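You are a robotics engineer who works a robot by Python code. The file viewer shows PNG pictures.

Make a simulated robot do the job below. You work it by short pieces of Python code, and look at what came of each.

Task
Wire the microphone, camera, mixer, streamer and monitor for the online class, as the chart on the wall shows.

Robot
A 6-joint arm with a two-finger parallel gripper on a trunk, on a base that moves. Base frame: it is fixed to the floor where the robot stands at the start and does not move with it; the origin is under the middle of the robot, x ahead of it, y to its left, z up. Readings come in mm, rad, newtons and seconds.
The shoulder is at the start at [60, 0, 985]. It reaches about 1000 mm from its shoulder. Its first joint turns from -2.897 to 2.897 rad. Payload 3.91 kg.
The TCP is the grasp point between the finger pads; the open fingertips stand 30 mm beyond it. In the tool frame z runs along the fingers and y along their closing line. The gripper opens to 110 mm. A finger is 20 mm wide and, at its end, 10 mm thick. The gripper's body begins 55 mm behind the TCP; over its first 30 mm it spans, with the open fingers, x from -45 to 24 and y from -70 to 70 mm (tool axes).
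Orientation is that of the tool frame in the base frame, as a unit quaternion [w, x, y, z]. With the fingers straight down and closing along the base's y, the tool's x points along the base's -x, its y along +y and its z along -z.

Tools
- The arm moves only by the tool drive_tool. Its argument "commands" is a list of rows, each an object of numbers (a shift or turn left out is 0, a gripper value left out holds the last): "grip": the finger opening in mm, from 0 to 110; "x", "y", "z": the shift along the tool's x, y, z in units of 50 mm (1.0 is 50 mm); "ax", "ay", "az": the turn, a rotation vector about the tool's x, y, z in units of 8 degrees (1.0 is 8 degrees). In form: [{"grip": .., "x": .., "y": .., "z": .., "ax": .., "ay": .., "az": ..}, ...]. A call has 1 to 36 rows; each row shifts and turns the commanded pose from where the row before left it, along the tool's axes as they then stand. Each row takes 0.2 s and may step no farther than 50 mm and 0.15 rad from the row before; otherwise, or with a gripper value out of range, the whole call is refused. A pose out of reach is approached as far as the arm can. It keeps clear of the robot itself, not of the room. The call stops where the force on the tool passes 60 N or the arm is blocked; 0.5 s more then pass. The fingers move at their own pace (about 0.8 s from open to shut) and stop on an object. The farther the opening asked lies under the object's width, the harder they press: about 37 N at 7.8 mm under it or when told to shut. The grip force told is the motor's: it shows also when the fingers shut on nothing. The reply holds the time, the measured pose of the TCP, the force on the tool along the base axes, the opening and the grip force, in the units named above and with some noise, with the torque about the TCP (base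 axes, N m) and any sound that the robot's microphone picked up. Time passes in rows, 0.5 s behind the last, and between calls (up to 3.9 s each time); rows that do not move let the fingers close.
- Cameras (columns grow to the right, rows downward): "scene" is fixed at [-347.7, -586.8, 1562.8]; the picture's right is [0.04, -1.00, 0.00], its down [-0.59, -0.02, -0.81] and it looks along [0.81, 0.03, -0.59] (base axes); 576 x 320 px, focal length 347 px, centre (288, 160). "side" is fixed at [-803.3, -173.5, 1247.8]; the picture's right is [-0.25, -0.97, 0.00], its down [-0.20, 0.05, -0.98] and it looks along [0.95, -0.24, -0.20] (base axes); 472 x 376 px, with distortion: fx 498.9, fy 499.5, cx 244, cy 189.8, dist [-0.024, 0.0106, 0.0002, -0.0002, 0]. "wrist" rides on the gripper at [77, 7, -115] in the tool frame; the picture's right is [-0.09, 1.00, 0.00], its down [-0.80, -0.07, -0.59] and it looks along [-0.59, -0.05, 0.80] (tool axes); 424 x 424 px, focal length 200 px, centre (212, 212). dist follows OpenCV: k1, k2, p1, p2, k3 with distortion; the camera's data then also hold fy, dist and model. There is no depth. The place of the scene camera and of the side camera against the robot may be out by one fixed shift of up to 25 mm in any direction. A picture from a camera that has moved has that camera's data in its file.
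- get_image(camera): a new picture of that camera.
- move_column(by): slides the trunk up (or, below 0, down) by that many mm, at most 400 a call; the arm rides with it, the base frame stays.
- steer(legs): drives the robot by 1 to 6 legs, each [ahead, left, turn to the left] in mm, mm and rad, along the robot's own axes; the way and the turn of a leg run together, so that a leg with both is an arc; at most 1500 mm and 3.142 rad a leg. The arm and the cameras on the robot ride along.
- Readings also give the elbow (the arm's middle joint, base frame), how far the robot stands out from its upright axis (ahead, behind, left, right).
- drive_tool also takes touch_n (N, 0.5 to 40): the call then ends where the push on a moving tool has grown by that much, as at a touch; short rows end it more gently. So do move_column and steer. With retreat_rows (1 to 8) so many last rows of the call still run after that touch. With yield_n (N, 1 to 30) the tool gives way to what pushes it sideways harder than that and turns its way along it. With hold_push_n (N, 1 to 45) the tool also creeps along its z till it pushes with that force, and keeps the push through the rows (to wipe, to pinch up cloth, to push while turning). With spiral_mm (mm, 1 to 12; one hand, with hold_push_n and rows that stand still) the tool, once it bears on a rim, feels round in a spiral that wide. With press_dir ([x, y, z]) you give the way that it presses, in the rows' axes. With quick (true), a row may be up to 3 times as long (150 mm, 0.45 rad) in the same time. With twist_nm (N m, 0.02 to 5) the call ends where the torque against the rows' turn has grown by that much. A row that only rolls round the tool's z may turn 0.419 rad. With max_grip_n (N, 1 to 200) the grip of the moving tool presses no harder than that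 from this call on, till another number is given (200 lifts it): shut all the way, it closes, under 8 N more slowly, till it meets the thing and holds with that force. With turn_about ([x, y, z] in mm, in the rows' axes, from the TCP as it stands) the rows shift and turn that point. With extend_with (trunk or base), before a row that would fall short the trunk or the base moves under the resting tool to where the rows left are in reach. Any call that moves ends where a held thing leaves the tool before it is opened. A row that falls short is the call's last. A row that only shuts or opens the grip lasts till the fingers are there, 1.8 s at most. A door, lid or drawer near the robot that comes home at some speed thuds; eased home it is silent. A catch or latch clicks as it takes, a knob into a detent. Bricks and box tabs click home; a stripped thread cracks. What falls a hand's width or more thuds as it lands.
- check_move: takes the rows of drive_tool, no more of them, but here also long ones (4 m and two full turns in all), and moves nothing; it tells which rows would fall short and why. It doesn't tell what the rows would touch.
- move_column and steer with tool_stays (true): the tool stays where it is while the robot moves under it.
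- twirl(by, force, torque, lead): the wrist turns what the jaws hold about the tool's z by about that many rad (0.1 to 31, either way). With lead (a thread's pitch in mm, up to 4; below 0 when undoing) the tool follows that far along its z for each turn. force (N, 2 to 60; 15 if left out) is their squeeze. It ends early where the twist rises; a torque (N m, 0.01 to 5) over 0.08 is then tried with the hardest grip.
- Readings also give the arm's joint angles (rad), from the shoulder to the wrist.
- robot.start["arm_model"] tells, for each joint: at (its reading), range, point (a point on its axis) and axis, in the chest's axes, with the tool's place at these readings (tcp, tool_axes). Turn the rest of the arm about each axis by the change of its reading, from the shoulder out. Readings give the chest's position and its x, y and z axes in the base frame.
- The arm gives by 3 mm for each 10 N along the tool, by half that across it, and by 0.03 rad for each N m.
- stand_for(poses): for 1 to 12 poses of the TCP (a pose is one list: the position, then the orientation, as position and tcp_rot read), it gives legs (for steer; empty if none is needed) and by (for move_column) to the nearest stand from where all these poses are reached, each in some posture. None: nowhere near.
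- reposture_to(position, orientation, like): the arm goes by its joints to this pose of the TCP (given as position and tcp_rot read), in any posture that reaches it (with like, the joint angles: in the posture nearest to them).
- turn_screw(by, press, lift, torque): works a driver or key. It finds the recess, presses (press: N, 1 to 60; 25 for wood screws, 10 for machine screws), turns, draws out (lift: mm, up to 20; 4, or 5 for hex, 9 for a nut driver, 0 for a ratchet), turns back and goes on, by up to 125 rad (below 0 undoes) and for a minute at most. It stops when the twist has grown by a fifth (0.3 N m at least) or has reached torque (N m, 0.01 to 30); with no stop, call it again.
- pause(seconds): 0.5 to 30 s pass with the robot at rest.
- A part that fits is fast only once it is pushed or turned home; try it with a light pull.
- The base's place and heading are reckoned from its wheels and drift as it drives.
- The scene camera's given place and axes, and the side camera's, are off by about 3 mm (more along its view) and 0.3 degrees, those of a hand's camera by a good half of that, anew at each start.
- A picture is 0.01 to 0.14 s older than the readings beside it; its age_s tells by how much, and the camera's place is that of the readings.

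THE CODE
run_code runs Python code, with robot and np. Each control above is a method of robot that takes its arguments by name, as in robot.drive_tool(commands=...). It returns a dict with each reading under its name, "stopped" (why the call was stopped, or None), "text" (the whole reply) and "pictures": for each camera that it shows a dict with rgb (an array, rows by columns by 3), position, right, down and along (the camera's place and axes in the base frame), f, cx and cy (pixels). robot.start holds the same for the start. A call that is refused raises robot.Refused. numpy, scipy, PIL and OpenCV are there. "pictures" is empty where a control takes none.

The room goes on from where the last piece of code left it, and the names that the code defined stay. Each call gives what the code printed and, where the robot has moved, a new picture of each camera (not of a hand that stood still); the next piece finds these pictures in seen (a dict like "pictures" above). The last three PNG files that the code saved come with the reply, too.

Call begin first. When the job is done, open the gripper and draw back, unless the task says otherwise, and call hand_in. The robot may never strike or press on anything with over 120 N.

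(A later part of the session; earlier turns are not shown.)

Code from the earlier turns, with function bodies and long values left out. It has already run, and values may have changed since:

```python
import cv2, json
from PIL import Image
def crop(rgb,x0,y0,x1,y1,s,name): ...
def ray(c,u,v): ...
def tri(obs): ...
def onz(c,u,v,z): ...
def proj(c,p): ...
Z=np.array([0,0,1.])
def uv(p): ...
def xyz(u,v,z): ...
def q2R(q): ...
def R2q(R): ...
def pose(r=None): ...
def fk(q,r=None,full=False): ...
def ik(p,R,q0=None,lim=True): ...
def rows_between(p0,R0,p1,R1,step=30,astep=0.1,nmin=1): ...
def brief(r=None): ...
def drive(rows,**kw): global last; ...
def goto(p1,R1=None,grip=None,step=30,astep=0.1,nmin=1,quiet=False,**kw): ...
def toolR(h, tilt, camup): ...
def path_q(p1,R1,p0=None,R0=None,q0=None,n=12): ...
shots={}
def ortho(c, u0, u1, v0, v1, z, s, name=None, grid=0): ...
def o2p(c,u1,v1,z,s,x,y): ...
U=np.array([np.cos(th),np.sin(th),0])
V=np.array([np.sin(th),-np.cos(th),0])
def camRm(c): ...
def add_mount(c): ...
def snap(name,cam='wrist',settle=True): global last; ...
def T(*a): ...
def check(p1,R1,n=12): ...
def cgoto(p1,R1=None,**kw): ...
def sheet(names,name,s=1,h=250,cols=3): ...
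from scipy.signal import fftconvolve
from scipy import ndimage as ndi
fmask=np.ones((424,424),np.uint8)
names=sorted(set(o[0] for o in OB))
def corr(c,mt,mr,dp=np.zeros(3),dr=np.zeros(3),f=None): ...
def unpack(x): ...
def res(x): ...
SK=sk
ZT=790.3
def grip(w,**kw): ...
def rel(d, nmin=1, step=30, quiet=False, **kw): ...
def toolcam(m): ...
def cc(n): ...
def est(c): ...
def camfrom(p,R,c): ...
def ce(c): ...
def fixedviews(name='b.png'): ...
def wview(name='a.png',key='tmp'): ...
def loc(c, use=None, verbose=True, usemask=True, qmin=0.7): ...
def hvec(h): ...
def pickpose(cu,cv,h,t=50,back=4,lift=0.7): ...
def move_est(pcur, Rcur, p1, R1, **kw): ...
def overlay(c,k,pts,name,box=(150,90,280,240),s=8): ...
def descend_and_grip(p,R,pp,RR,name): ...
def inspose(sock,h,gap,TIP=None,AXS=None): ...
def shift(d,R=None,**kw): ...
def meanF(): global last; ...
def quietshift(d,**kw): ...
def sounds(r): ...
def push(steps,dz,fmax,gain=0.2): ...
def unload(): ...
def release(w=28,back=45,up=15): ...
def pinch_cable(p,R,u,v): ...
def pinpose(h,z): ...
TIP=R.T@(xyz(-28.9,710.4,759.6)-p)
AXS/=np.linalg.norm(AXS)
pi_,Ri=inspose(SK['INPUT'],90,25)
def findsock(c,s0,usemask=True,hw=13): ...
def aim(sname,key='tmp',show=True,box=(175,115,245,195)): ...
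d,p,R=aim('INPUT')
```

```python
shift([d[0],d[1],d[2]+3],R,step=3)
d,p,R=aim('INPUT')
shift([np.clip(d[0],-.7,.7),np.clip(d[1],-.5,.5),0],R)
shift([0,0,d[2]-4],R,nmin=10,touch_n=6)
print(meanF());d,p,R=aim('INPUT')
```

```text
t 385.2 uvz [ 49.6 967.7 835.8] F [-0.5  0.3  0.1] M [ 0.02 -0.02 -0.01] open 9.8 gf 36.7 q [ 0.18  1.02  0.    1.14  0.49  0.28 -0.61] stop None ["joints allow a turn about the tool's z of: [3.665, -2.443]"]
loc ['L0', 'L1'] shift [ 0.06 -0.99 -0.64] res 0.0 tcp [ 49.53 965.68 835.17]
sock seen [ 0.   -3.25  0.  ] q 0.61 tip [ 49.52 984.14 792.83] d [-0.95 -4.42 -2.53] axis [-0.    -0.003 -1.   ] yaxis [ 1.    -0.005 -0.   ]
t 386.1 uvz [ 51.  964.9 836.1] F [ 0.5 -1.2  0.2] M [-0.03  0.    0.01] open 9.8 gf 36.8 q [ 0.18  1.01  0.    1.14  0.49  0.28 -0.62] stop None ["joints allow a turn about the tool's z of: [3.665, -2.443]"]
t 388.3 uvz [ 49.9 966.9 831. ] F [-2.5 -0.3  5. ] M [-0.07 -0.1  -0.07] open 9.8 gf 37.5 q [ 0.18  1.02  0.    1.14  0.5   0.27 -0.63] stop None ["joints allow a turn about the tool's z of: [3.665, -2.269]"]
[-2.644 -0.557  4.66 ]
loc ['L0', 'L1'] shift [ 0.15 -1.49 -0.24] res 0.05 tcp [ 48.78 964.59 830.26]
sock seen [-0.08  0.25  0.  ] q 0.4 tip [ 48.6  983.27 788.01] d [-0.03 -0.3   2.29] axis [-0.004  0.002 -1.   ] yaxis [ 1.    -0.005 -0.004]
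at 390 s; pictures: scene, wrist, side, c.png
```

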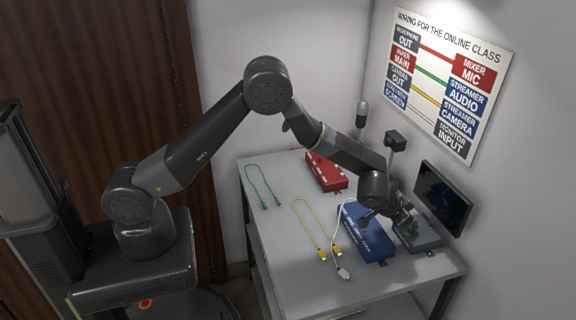

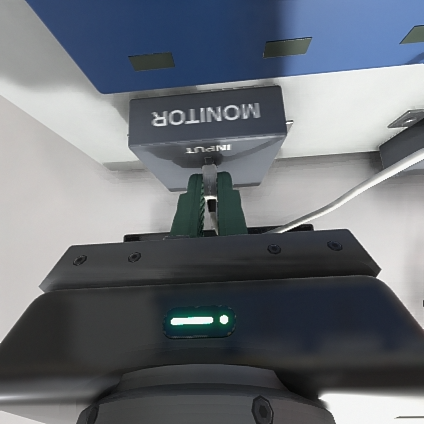

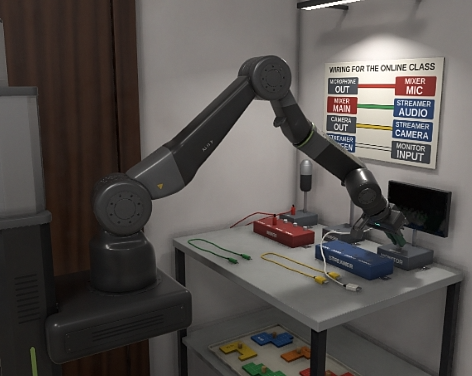

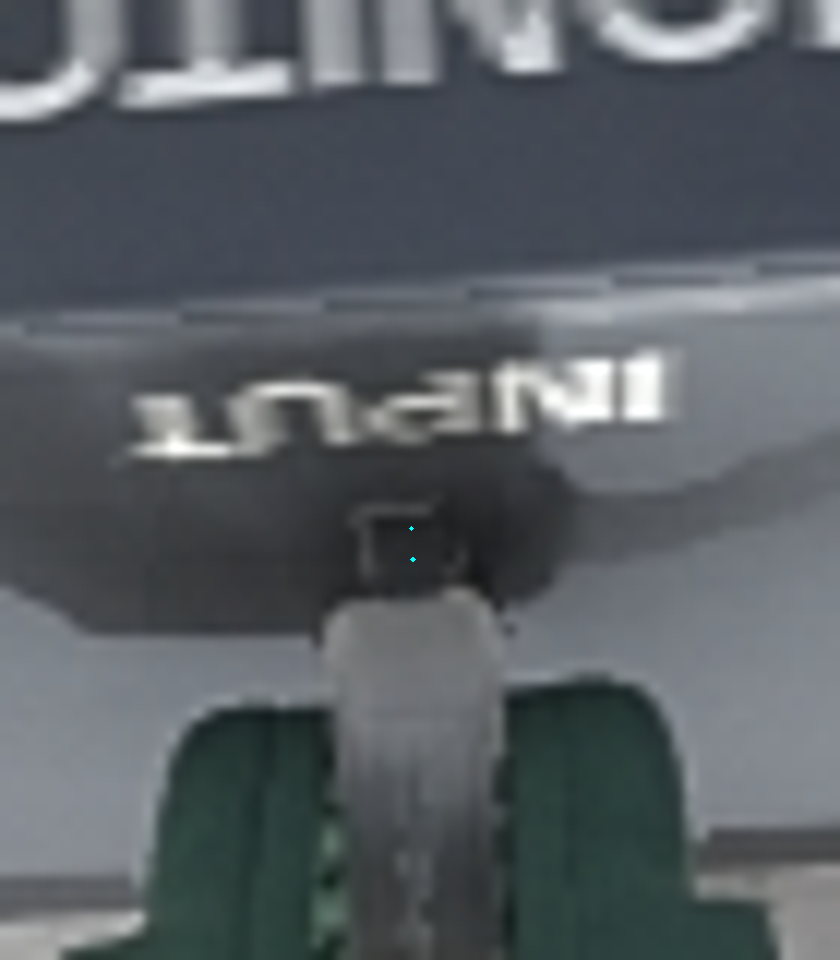

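```python
def aim(sname,key='tmp',show=True,box=(175,115,245,195)):
    c=snap(key);p,R,k=loc(c,verbose=True,qmin=0.75)
    f=findsock(k,SK[sname],usemask=False,hw=12);tip=uv(p+R@TIP)
    d=(f[0] if f[1]>0.75 else SK[sname])-tip
    print('sock seen',(f[0]-SK[sname]).round(2),'q',round(f[1],2),'tip',tip.round(2),'d',d.round(2),'axis',uv(R@AXS).round(3),'yaxis',uv(R[:,1]).round(3))
    if show: overlay(c,k,[p+R@TIP,xyz(*f[0]),xyz(tip[0],tip[1],ZT)],'c.png',box,12)
    return d,p,R
push(9,2,18)
d,p,R=aim('INPUT')
```

```text
0 tip [ 50.3 984.8 787.3] F [-0.8 -0.5  6.2] M [-0.11 -0.02 -0.04] [] None
1 tip [ 50.4 984.2 787.5] F [ 0.1 -1.   8.5] M [-0.11 -0.02  0.01] [] None
2 tip [ 49.6 983.2 786.1] F [ 0.1 -1.2 10.5] M [-0.18  0.02  0.  ] [] None
3 tip [ 49.5 984.7 782.3] F [1.  1.8 7.8] M [-0.22  0.06  0.01] ['heard: snap'] None
4 tip [ 49.8 985.1 781.3] F [ 1.6  1.  10.4] M [-0.23  0.03  0.03] [] None
5 tip [ 49.8 985.1 781.2] F [ 0.7 -1.9 14.3] M [-0.25 -0.01 -0.01] [] None
6 tip [ 49.8 985.1 781.2] F [ 0.7 -2.2 17.4] M [-0.27  0.05  0.01] [] None
7 tip [ 49.9 985.1 781.1] F [ 0.2 -0.3 18.7] M [-0.33  0.    0.  ] [] None
loc ['L0', 'L1'] shift [ 0.22 -0.95 -0.  ] res 0.05 tcp [ 48.68 964.19 823.18]
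sock seen [-0.25  0.83  0.  ] q 0.72 tip [ 48.51 983.52 781.24] d [ 0.07 -0.55  9.07] axis [-0.004  0.017 -1.   ] yaxis [ 1.    -0.005 -0.004]
at 405 s; pictures: scene, wrist, side, c.png
```

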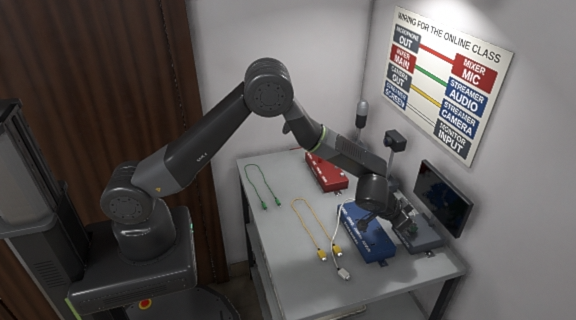

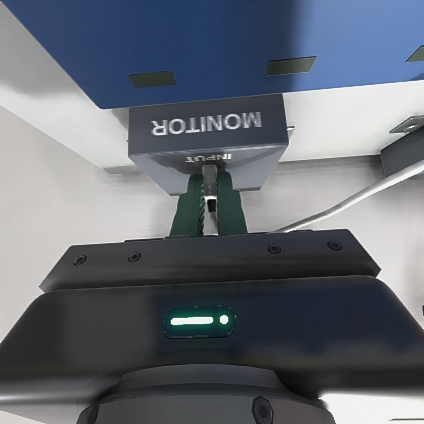

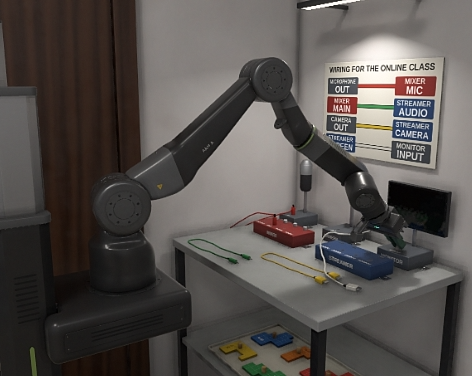

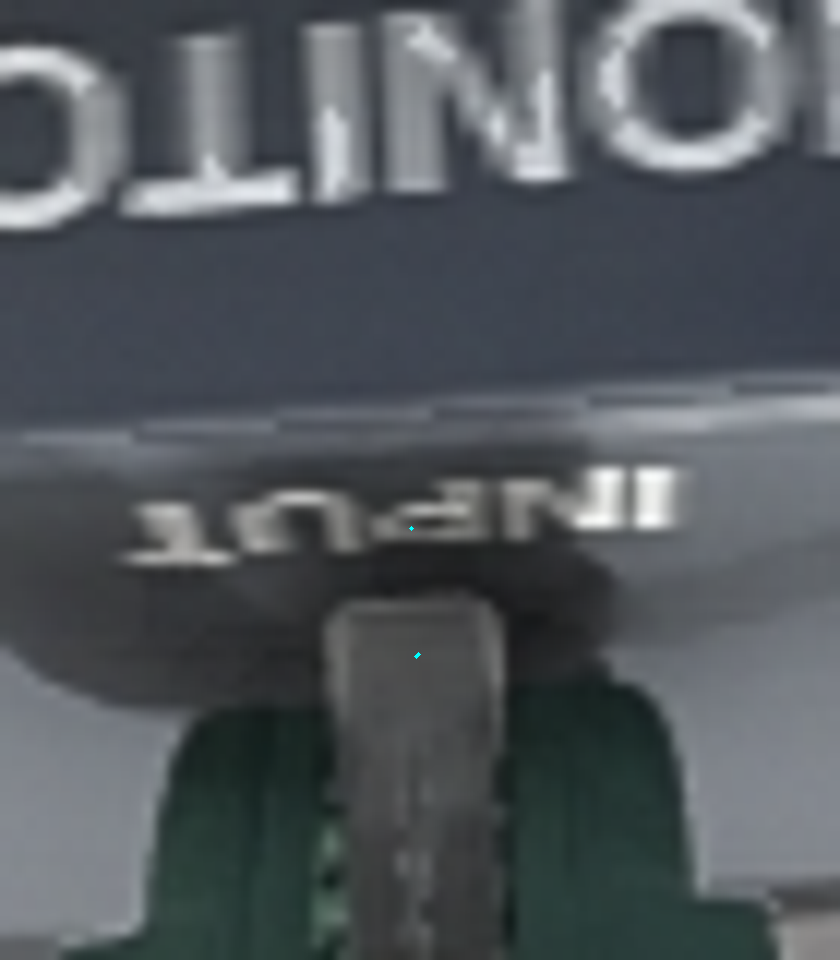

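```python
release(w=24,back=60,up=0)
c=wview('a.png','w1done');fixedviews()
```

```text
unloaded [-0.4  0.4  0.2]
t 416.3 uvz [ 49.4 925.3 868.6] F [-1.1  0.2  0.4] M [-0.03  0.03 -0.03] open 23.6 gf 0.0 q [ 0.2   0.9   0.    1.27  0.55  0.28 -0.69] stop None ["joints allow a turn about the tool's z of: [3.665, -2.269]"]
at 417 s; pictures: scene, wrist, side, a.png, b.png
```

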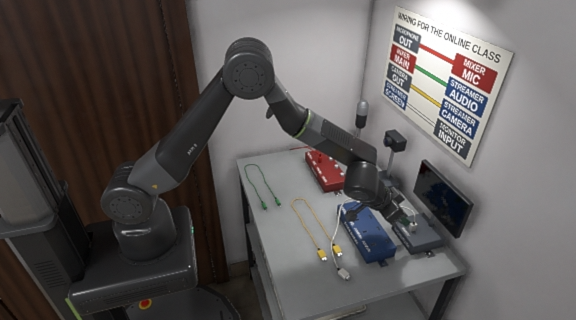

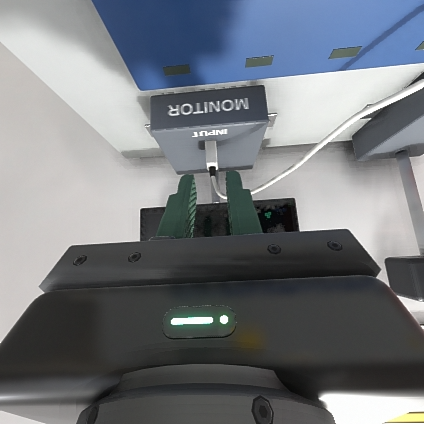

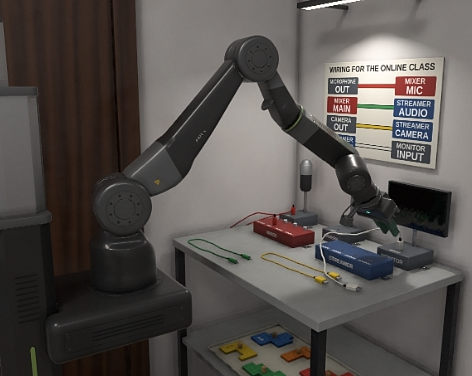

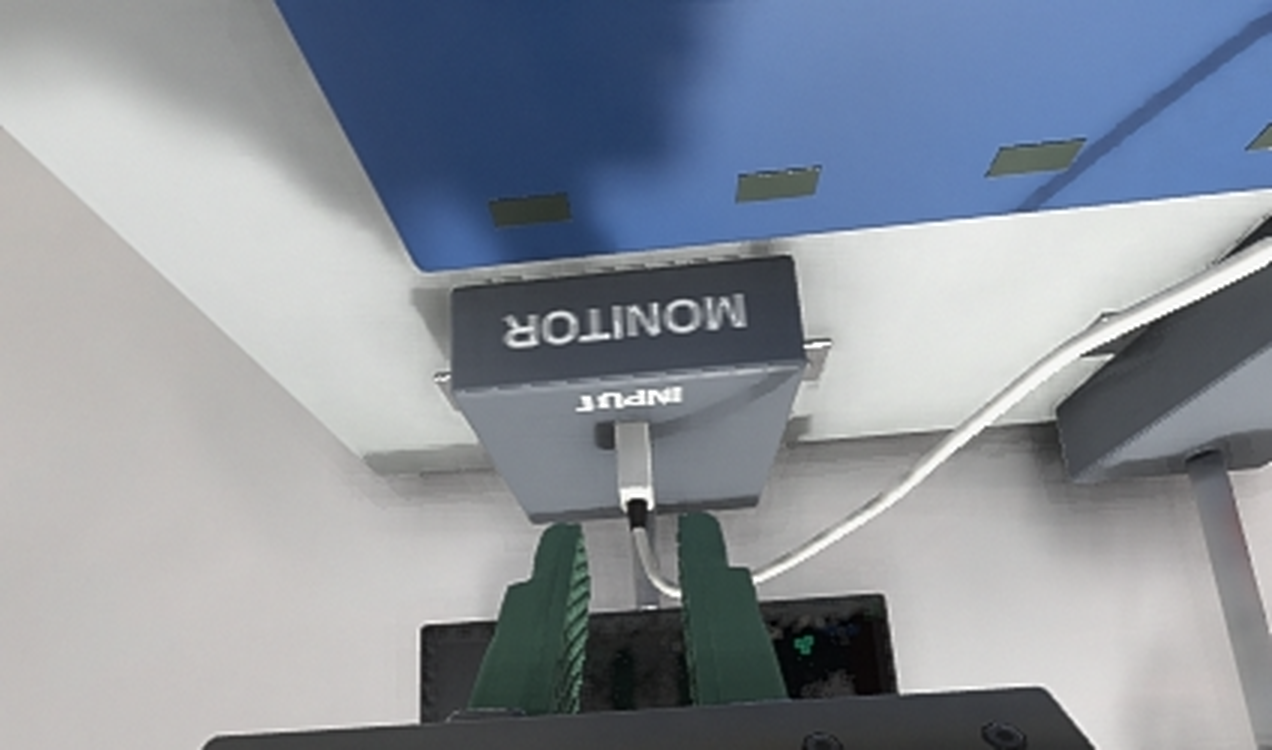

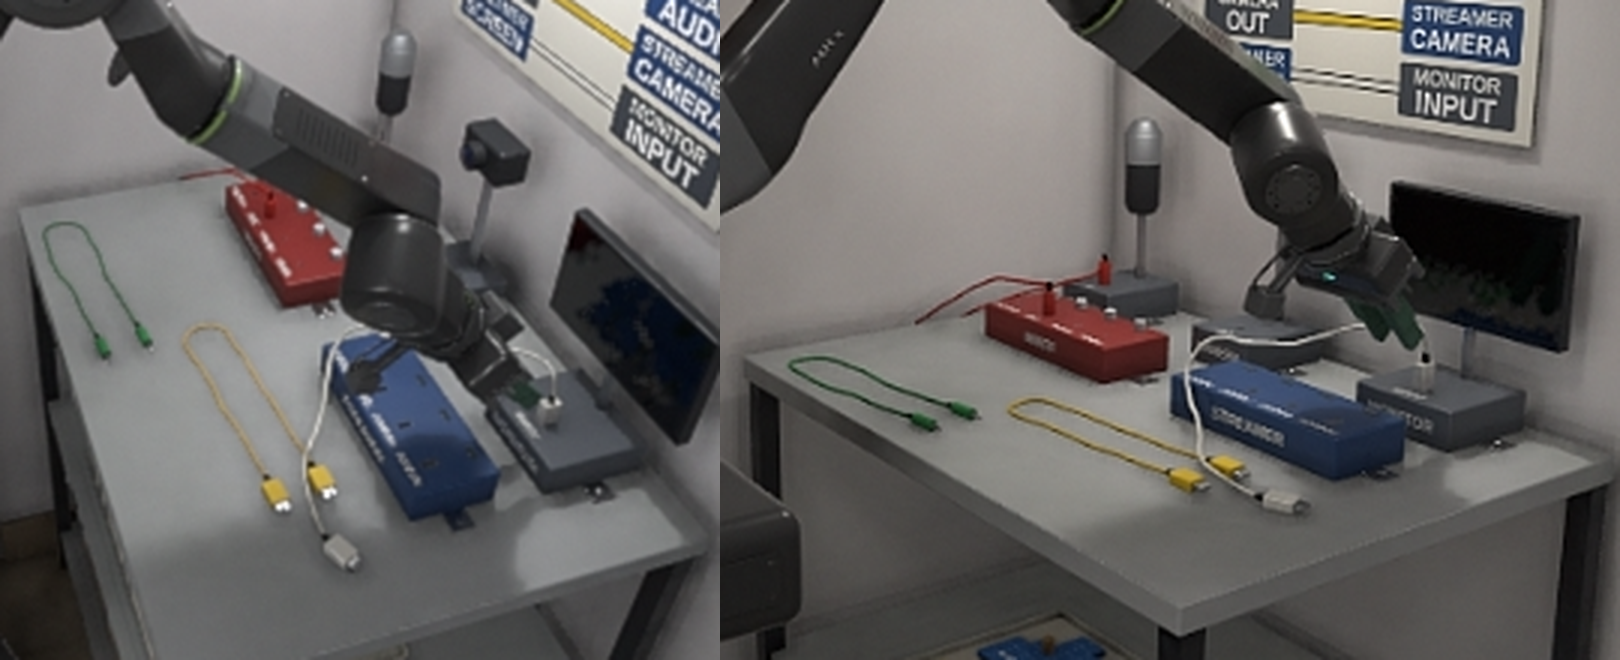

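```python
cgoto(xyz(20,850,930),toolR(90,15,False),step=20,quiet=True)
cgoto(xyz(10,750,900),toolR(170,5,True),step=20,quiet=True,grip=70)
cgoto(xyz(25,735,850),toolR(170,22,True),step=20)
c=wview('a.png','w2a');p,R,k=loc(c)
ortho(k,-60,100,680,800,761,8,'b.png',10);fixedviews('c.png')
```

```text
t 423.6 uvz [ 26.2 737.  850.5] F [ 0.2  0.4 -0.7] M [-0.   -0.03 -0.01] open 70.6 gf 0.0 q [ 0.13  0.77  0.    1.69 -0.62  0.65 -1.38] stop None ["joints allow a turn about the tool's z of: [4.363, -1.571]"]
loc ['L0'] shift [-0.77 -0.02 -0.08] res 0.02 tcp [ 24.4  736.33 850.26]
at 424 s; pictures: scene, wrist, side, a.png, b.png, c.png
```

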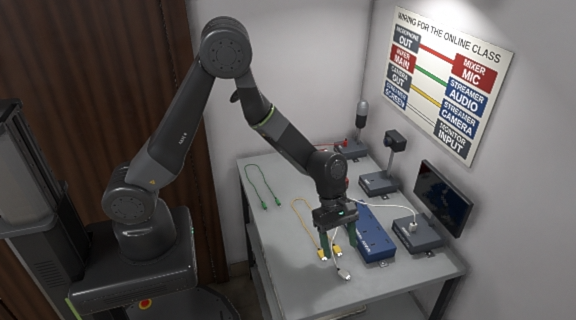

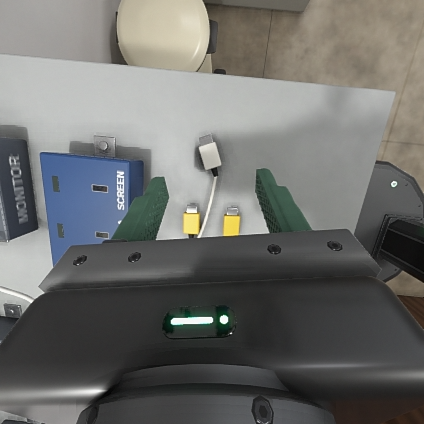

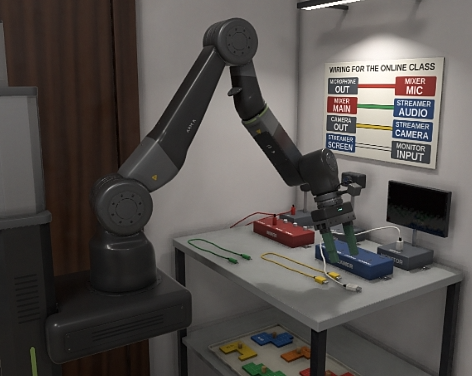

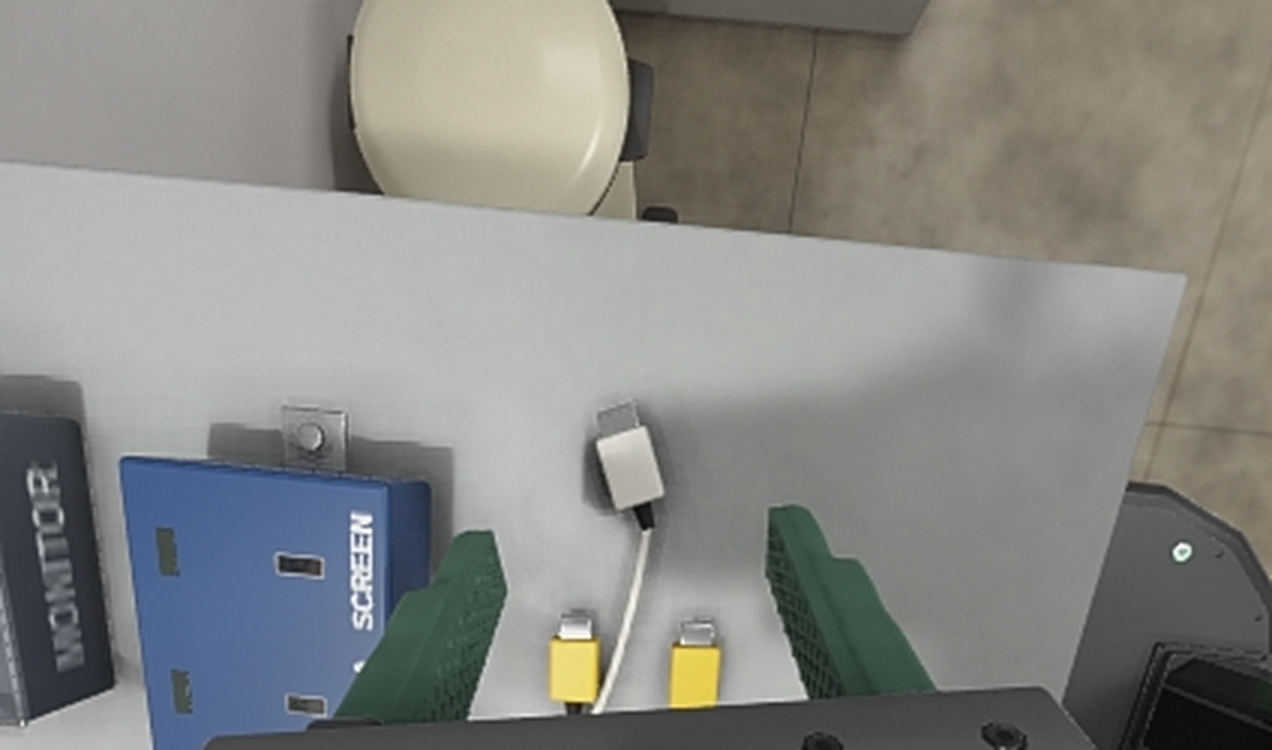

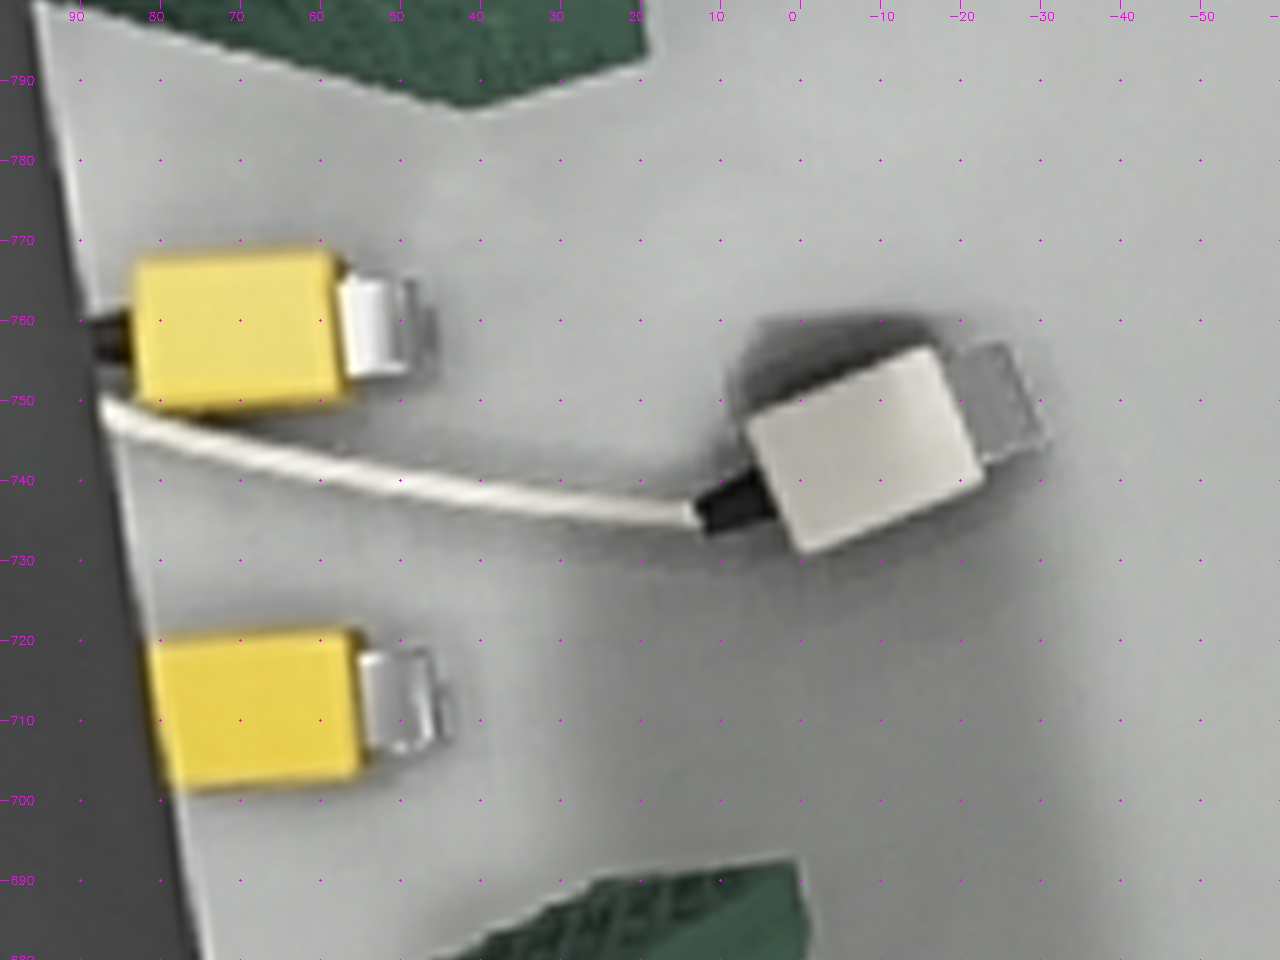

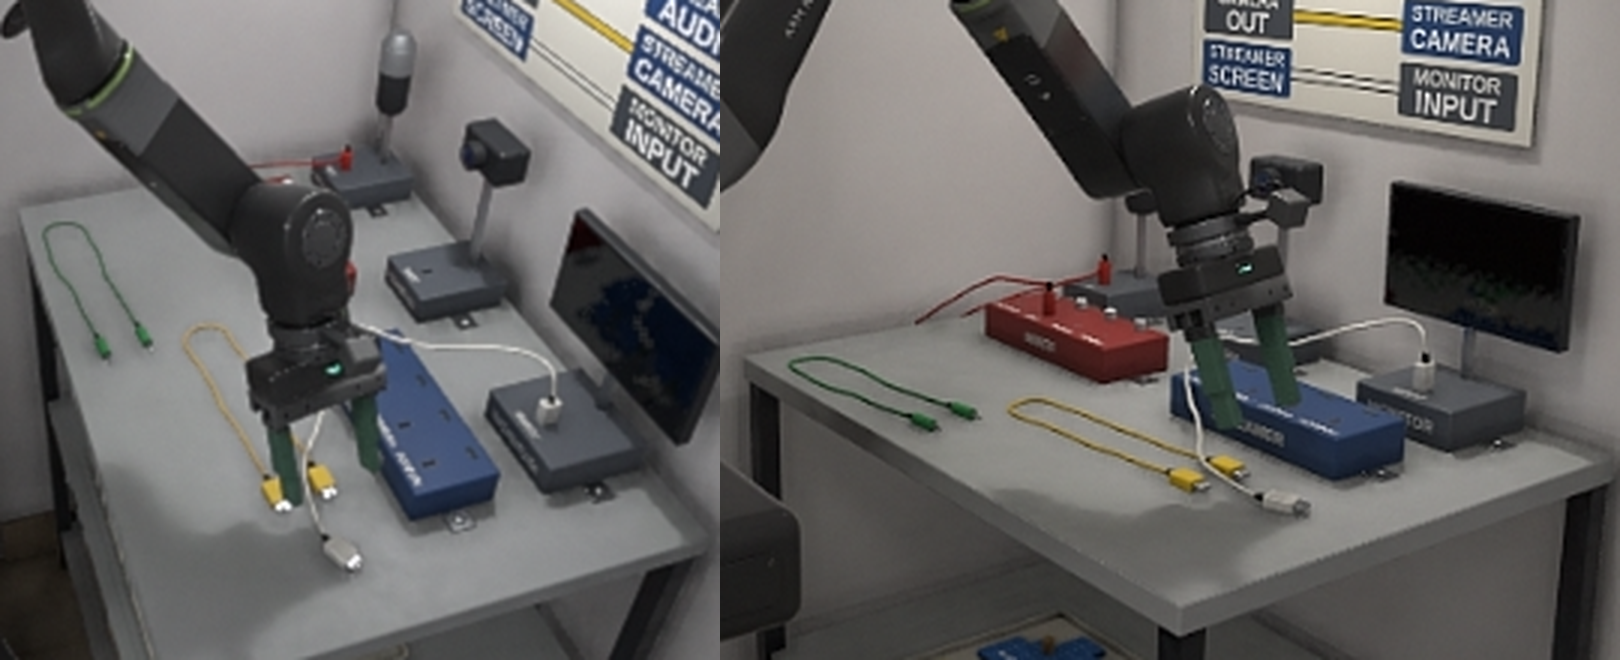

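```python
k_a=k
pp,RR=pickpose(-8.3,743.9,157.7,t=47,back=4.5);print(check(pp+25*Z,RR))
move_est(p,R,pp+25*Z,RR,grip=36,step=10)
c=wview('a.png','w2b');p,R,k=loc(c)
a=ortho(k_a,-50,50,720,770,761.3,12,None,10);b=ortho(k,-50,50,720,770,761.3,12,None,10)
Image.fromarray(np.vstack([a,b])).save('b.png')
```

```text
(np.True_, 0.12, array([ 0.2 ,  0.92,  0.  ,  1.92, -1.88,  0.69, -0.4 ]), 'maxu', np.float64(183.0), 'maxv', np.float64(726.0), 'minz', np.float64(896.0))
t 425.4 uvz [ 10.6 737.4 805.1] F [-0.2  0.7  0.7] M [ 0.03 -0.    0.04] open 36.6 gf 0.0 q [ 0.2   0.92  0.    1.92 -1.87  0.69 -0.41] stop None ["joints allow a turn about the tool's z of: [3.316, -2.618]"]
loc ['SCREEN', 'L0'] shift [-1.67 -1.47 -0.26] res 0.12 tcp [  7.94 735.24 805.11]
at 426 s; pictures: scene, wrist, side, a.png, b.png
```

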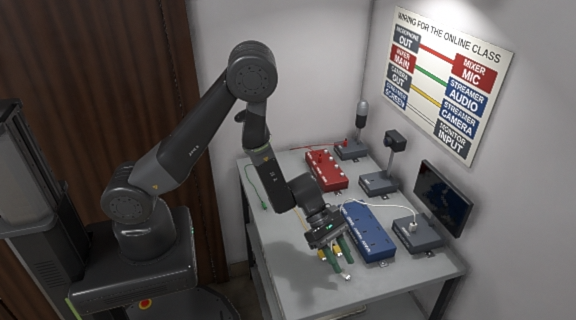

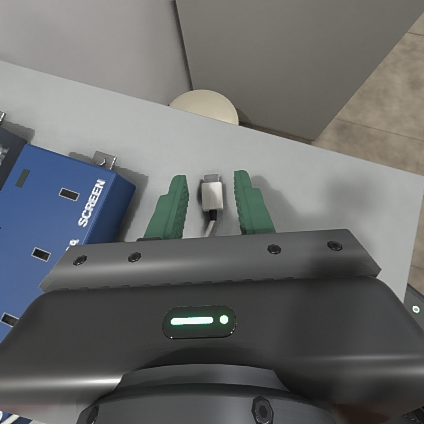

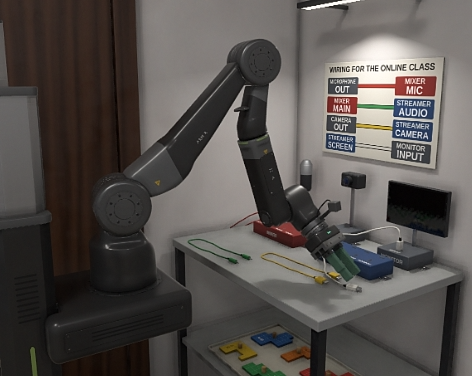

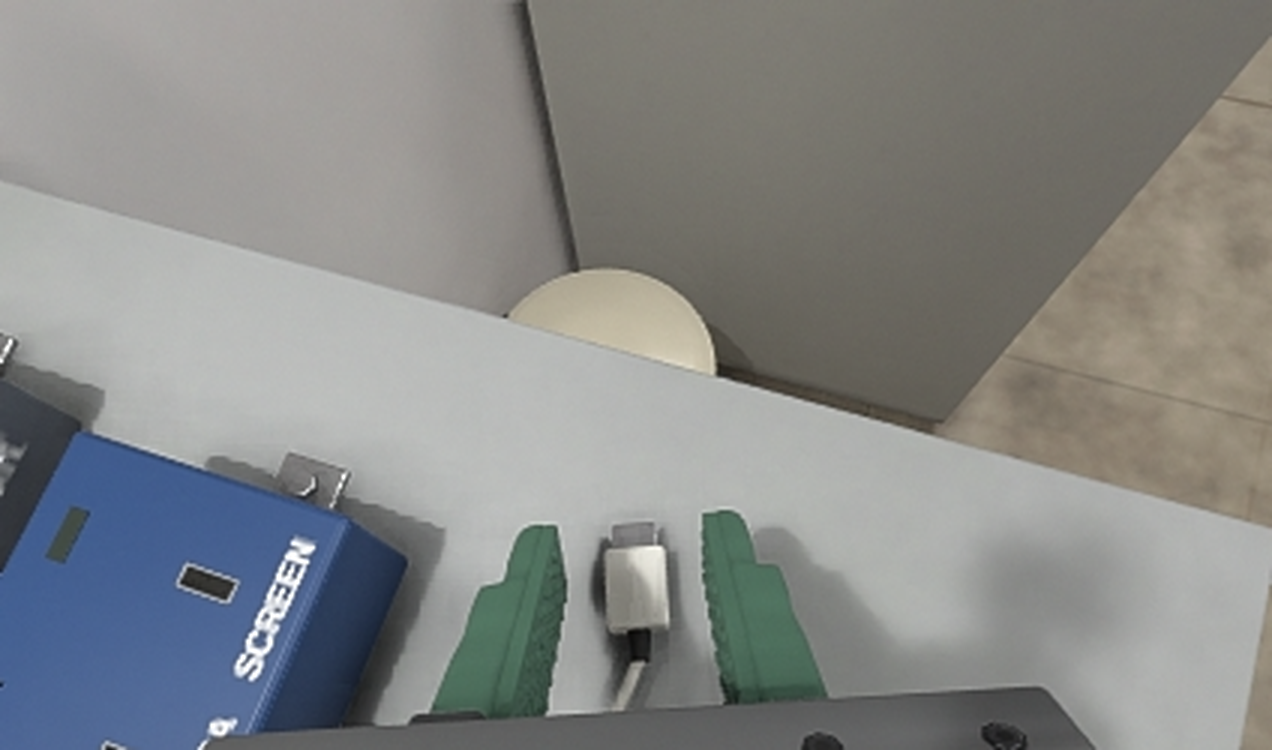

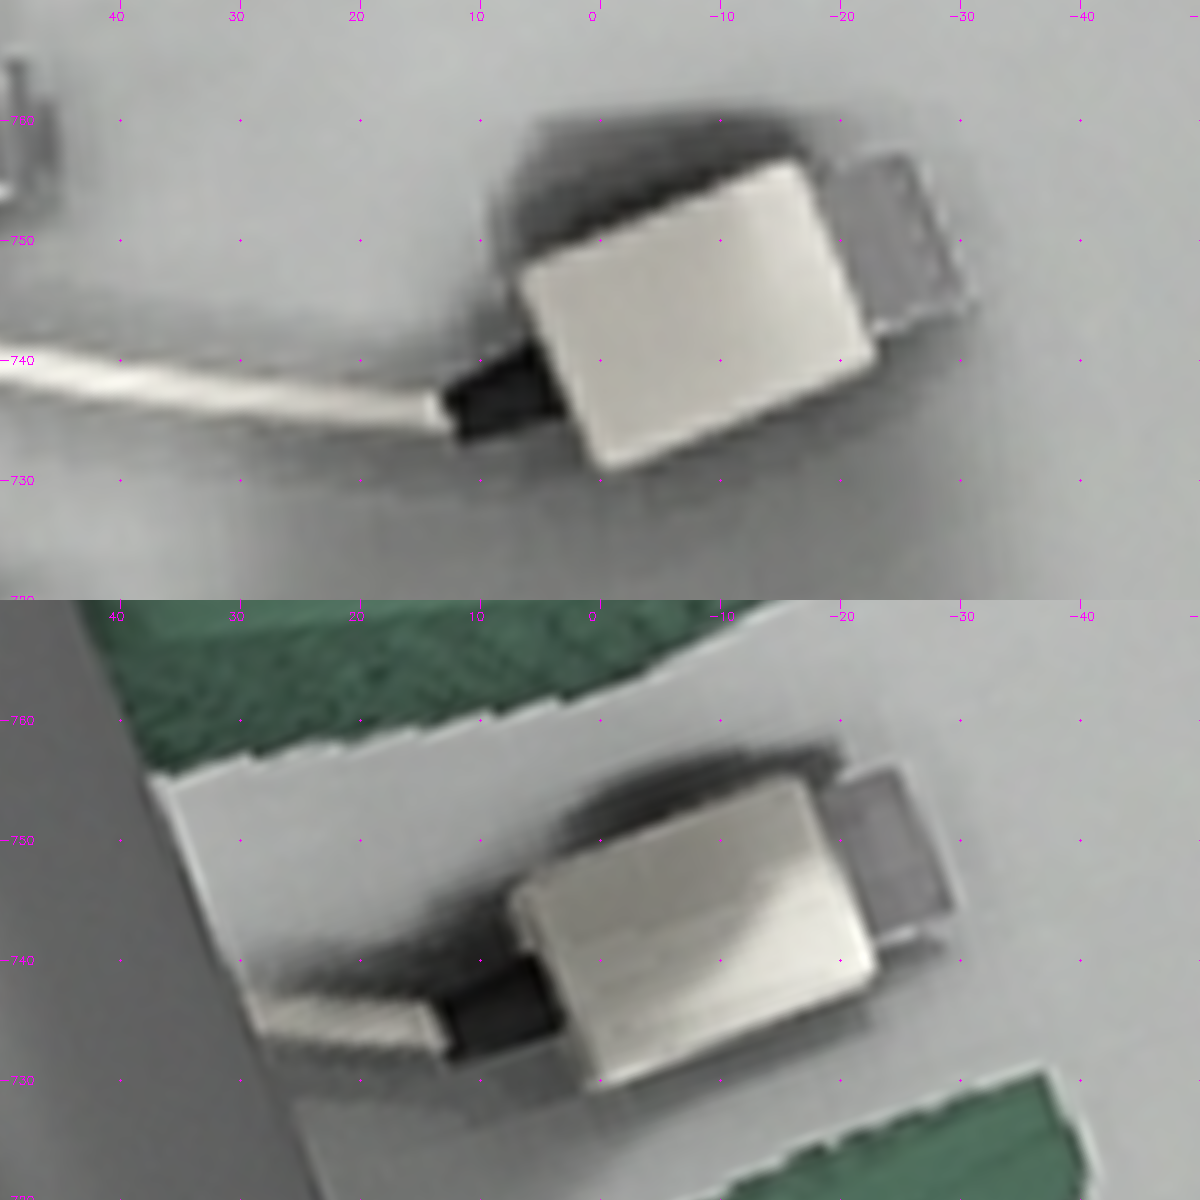

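```python
pp,RR=pickpose(-8.5,742.6,157.7,t=47,back=4.5)
c,p,R,k=descend_and_grip(p,R,pp,RR,'w2')
a=ortho(k,-50,50,720,770,761.3,12,None,10);b=ortho(k,-50,50,720,770,758,12,None,10)
Image.fromarray(np.vstack([a,b])).save('b.png')
```

```text
t 426.9 uvz [ 12.  736.4 781.8] F [-0.1 -0.8 -0.2] M [-0.01  0.01 -0.01] open 36.6 gf 0.0 q [ 0.2   0.98  0.    1.91 -1.93  0.7  -0.33] stop None ["joints allow a turn about the tool's z of: [3.316, -2.618]"]
t 429.8 uvz [ 11.9 736.3 778.1] F [-0.5 -0.6 -0.2] M [-0.04  0.03  0.  ] open 36.6 gf 0.0 q [ 0.2   0.98  0.    1.91 -1.94  0.7  -0.32] stop stopped in row 12: the force on the tool changed by as much as was asked; the commanded pose now lies on the row's line, as far along as the tool got ["joints allow a turn about the tool's z of: [3.316, -2.618]", "stopped in row 12: the force on the tool changed by as much as was asked; the commanded pose now lies on the row's line, as far along as the tool got"]
loc ['SCREEN'] shift [-1.32 -0.56 -0.39] res 0.01 tcp [  9.76 736.12 777.61]
loc ['SCREEN'] shift [-1.32 -0.53 -0.35] res 0.01 tcp [  9.81 736.16 777.65]
t 432.1 uvz [ 11.8 736.2 778.6] F [-0.3  0.1  0.1] M [-0.03 -0.01 -0.03] open 17.7 gf 36.8 q [ 0.2   0.98  0.    1.91 -1.94  0.7  -0.32] stop None ['mean force: [0.01, -0.06, -0.1]', "joints allow a turn about the tool's z of: [3.316, -2.618]"]
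loc ['SCREEN'] shift [-1.48 -0.62 -0.42] res 0.01 tcp [  9.6  735.93 777.87]
at 433 s; pictures: scene, wrist, side, b.png
```

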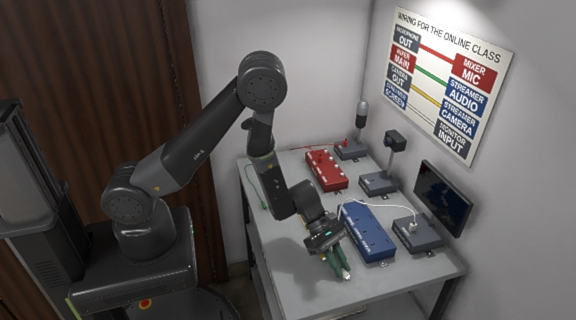

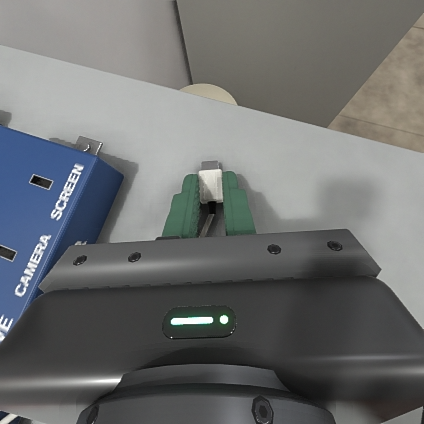

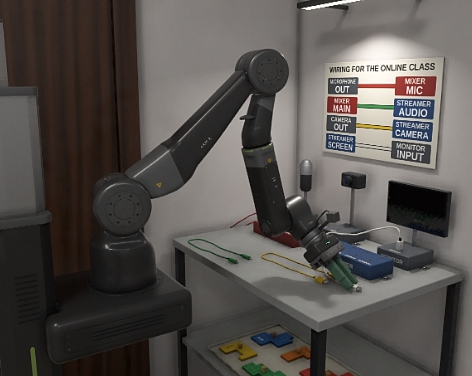

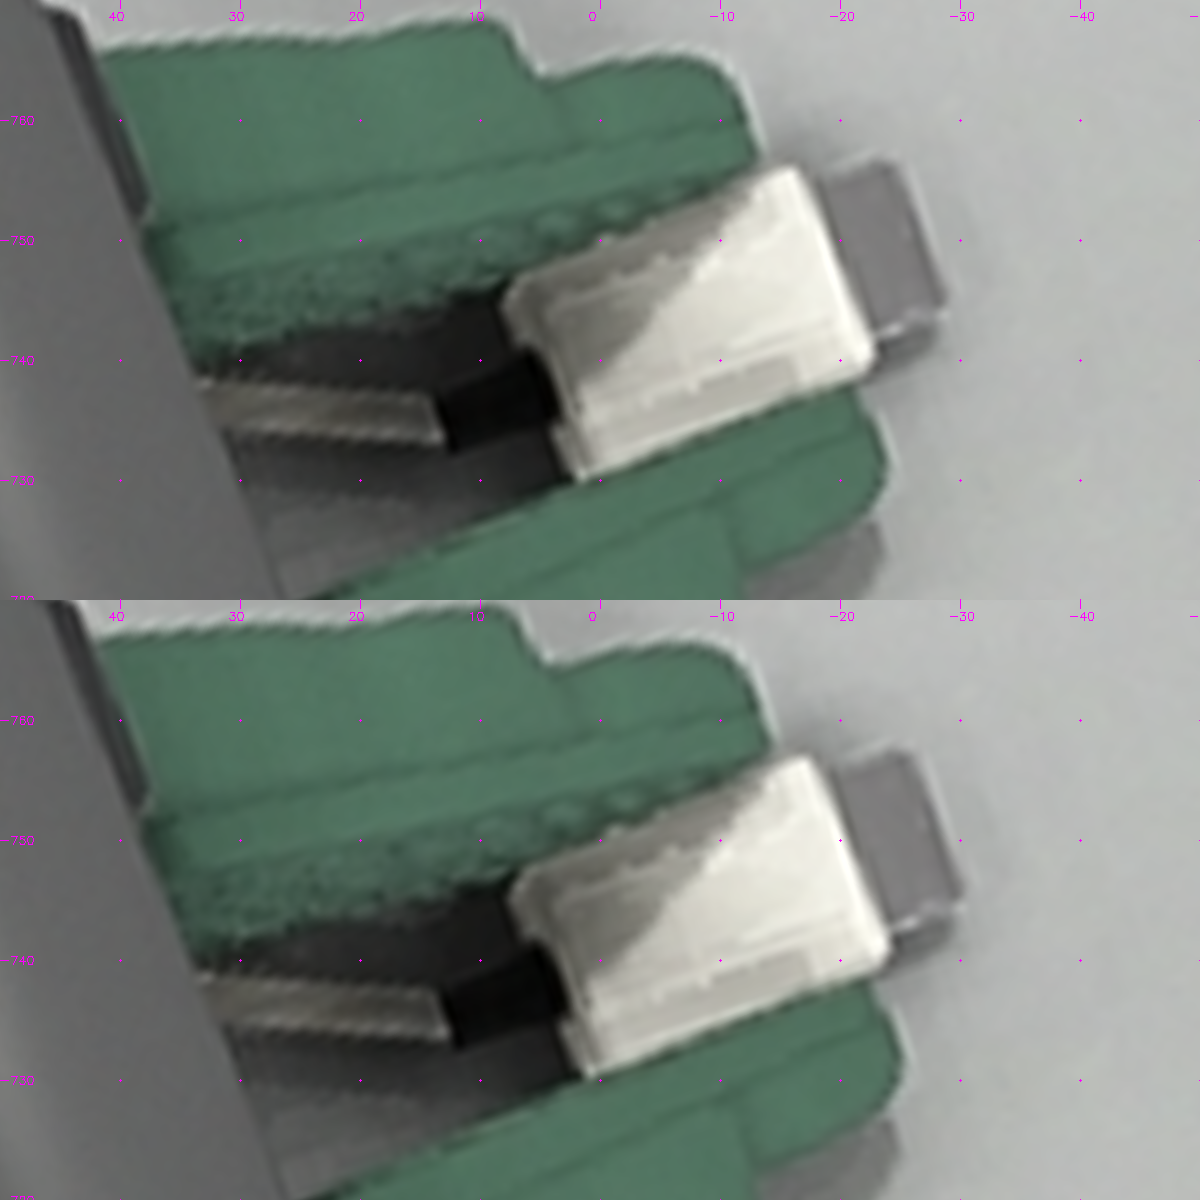

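```python
TIP=R.T@(xyz(-28.4,751.4,755.8)-p);AXS=R.T@hvec(157.7);print(TIP,AXS)
TIP[1]=-0.1;AXS[1]=0;AXS/=np.linalg.norm(AXS)
print('cabinet foot',uv(onz(ce(shots['w1a']),846/3,58/3,0)),uv(onz(ce(shots['w1a']),570/3,62/3,0)))
rel((0,0,70),step=10,quiet=True)
cgoto(xyz(-40,730,920),toolR(190,0,True),step=15,quiet=True)
cgoto(xyz(-130,690,940),toolR(60,0,False),step=15)
wview();fixedviews()
```

```text
[11.827  0.235 45.061] [0.682 0.002 0.732]
cabinet foot [-605.815  461.785    0.   ] [-605.678  846.591    0.   ]
t 439.7 uvz [-130.7  691.6  938.3] F [-0.2  0.9 -0.1] M [-0.01  0.02 -0.03] open 17.7 gf 36.9 q [ 0.55  0.72  0.    1.28  0.    1.14 -1.08] stop None ["joints allow a turn about the tool's z of: [4.014, -1.92]"]
at 440 s; pictures: scene, wrist, side, a.png, b.png
```

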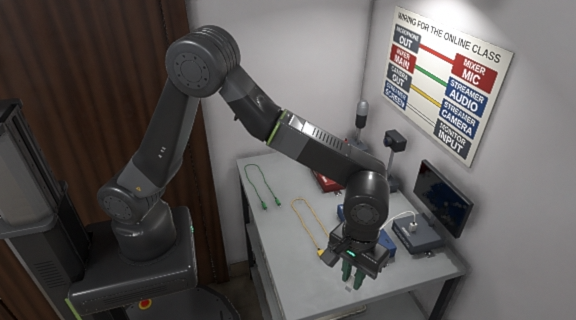

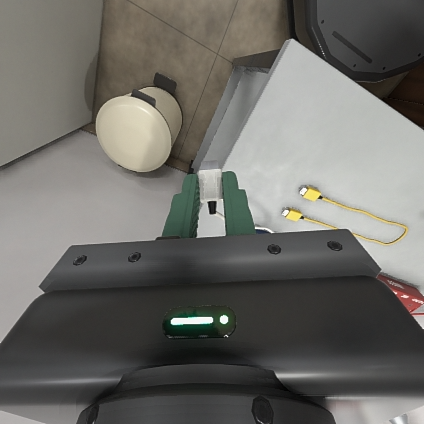

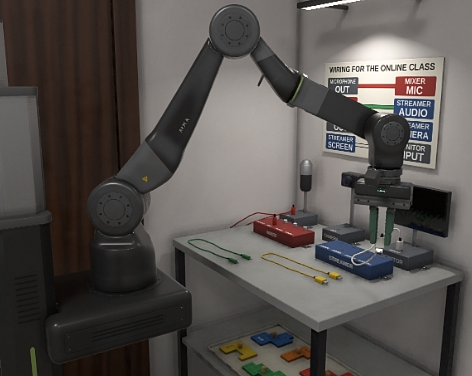

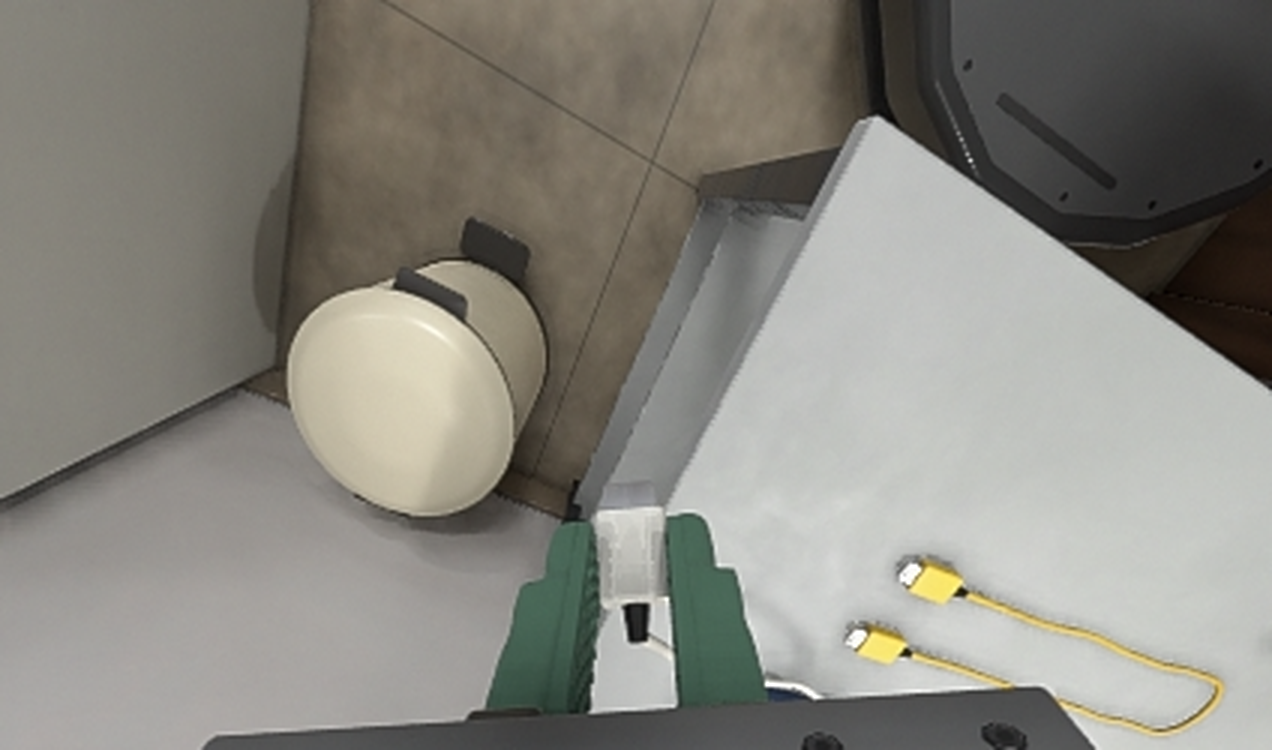

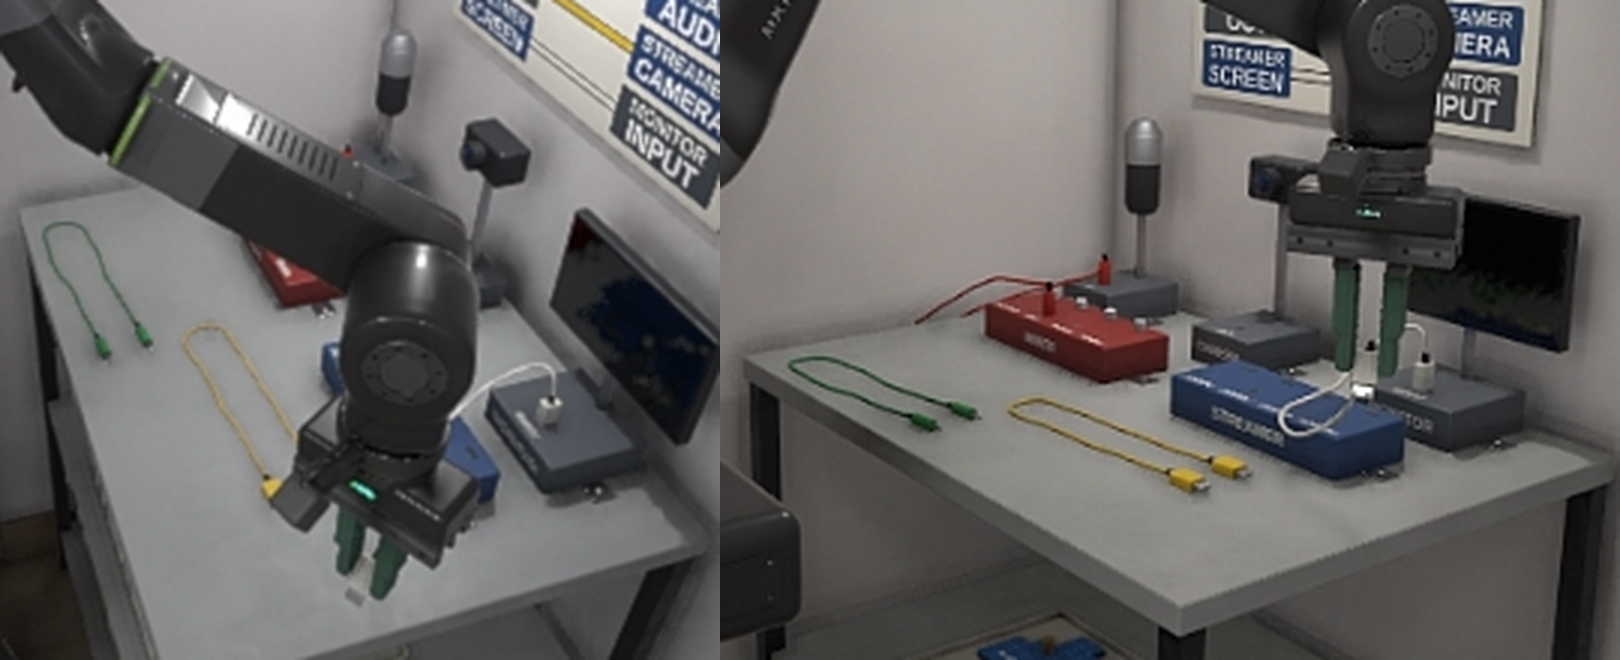

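```python
cgoto(xyz(-255,770,930),toolR(90,0,False),step=12,touch_n=6)
cgoto(xyz(-215,730,900),toolR(140,0,False),step=12,touch_n=6)
wview();fixedviews()
```

```text
t 446.5 uvz [-254.8  767.9  930.3] F [ 0.   0.3 -0.2] M [-0.02  0.04  0.02] open 17.7 gf 36.7 q [ 0.64  1.04  0.    0.7  -0.    1.4  -0.65] stop None ["joints allow a turn about the tool's z of: [3.665, -2.269]"]
t 449.4 uvz [-216.6  731.1  901. ] F [-0.1 -0.6  0.2] M [-0.   -0.02 -0.03] open 17.7 gf 36.8 q [0.63 0.95 0.   0.97 0.   1.23 0.23] stop None ["joints allow a turn about the tool's z of: [2.618, -3.142]"]
at 450 s; pictures: scene, wrist, side, a.png, b.png
```

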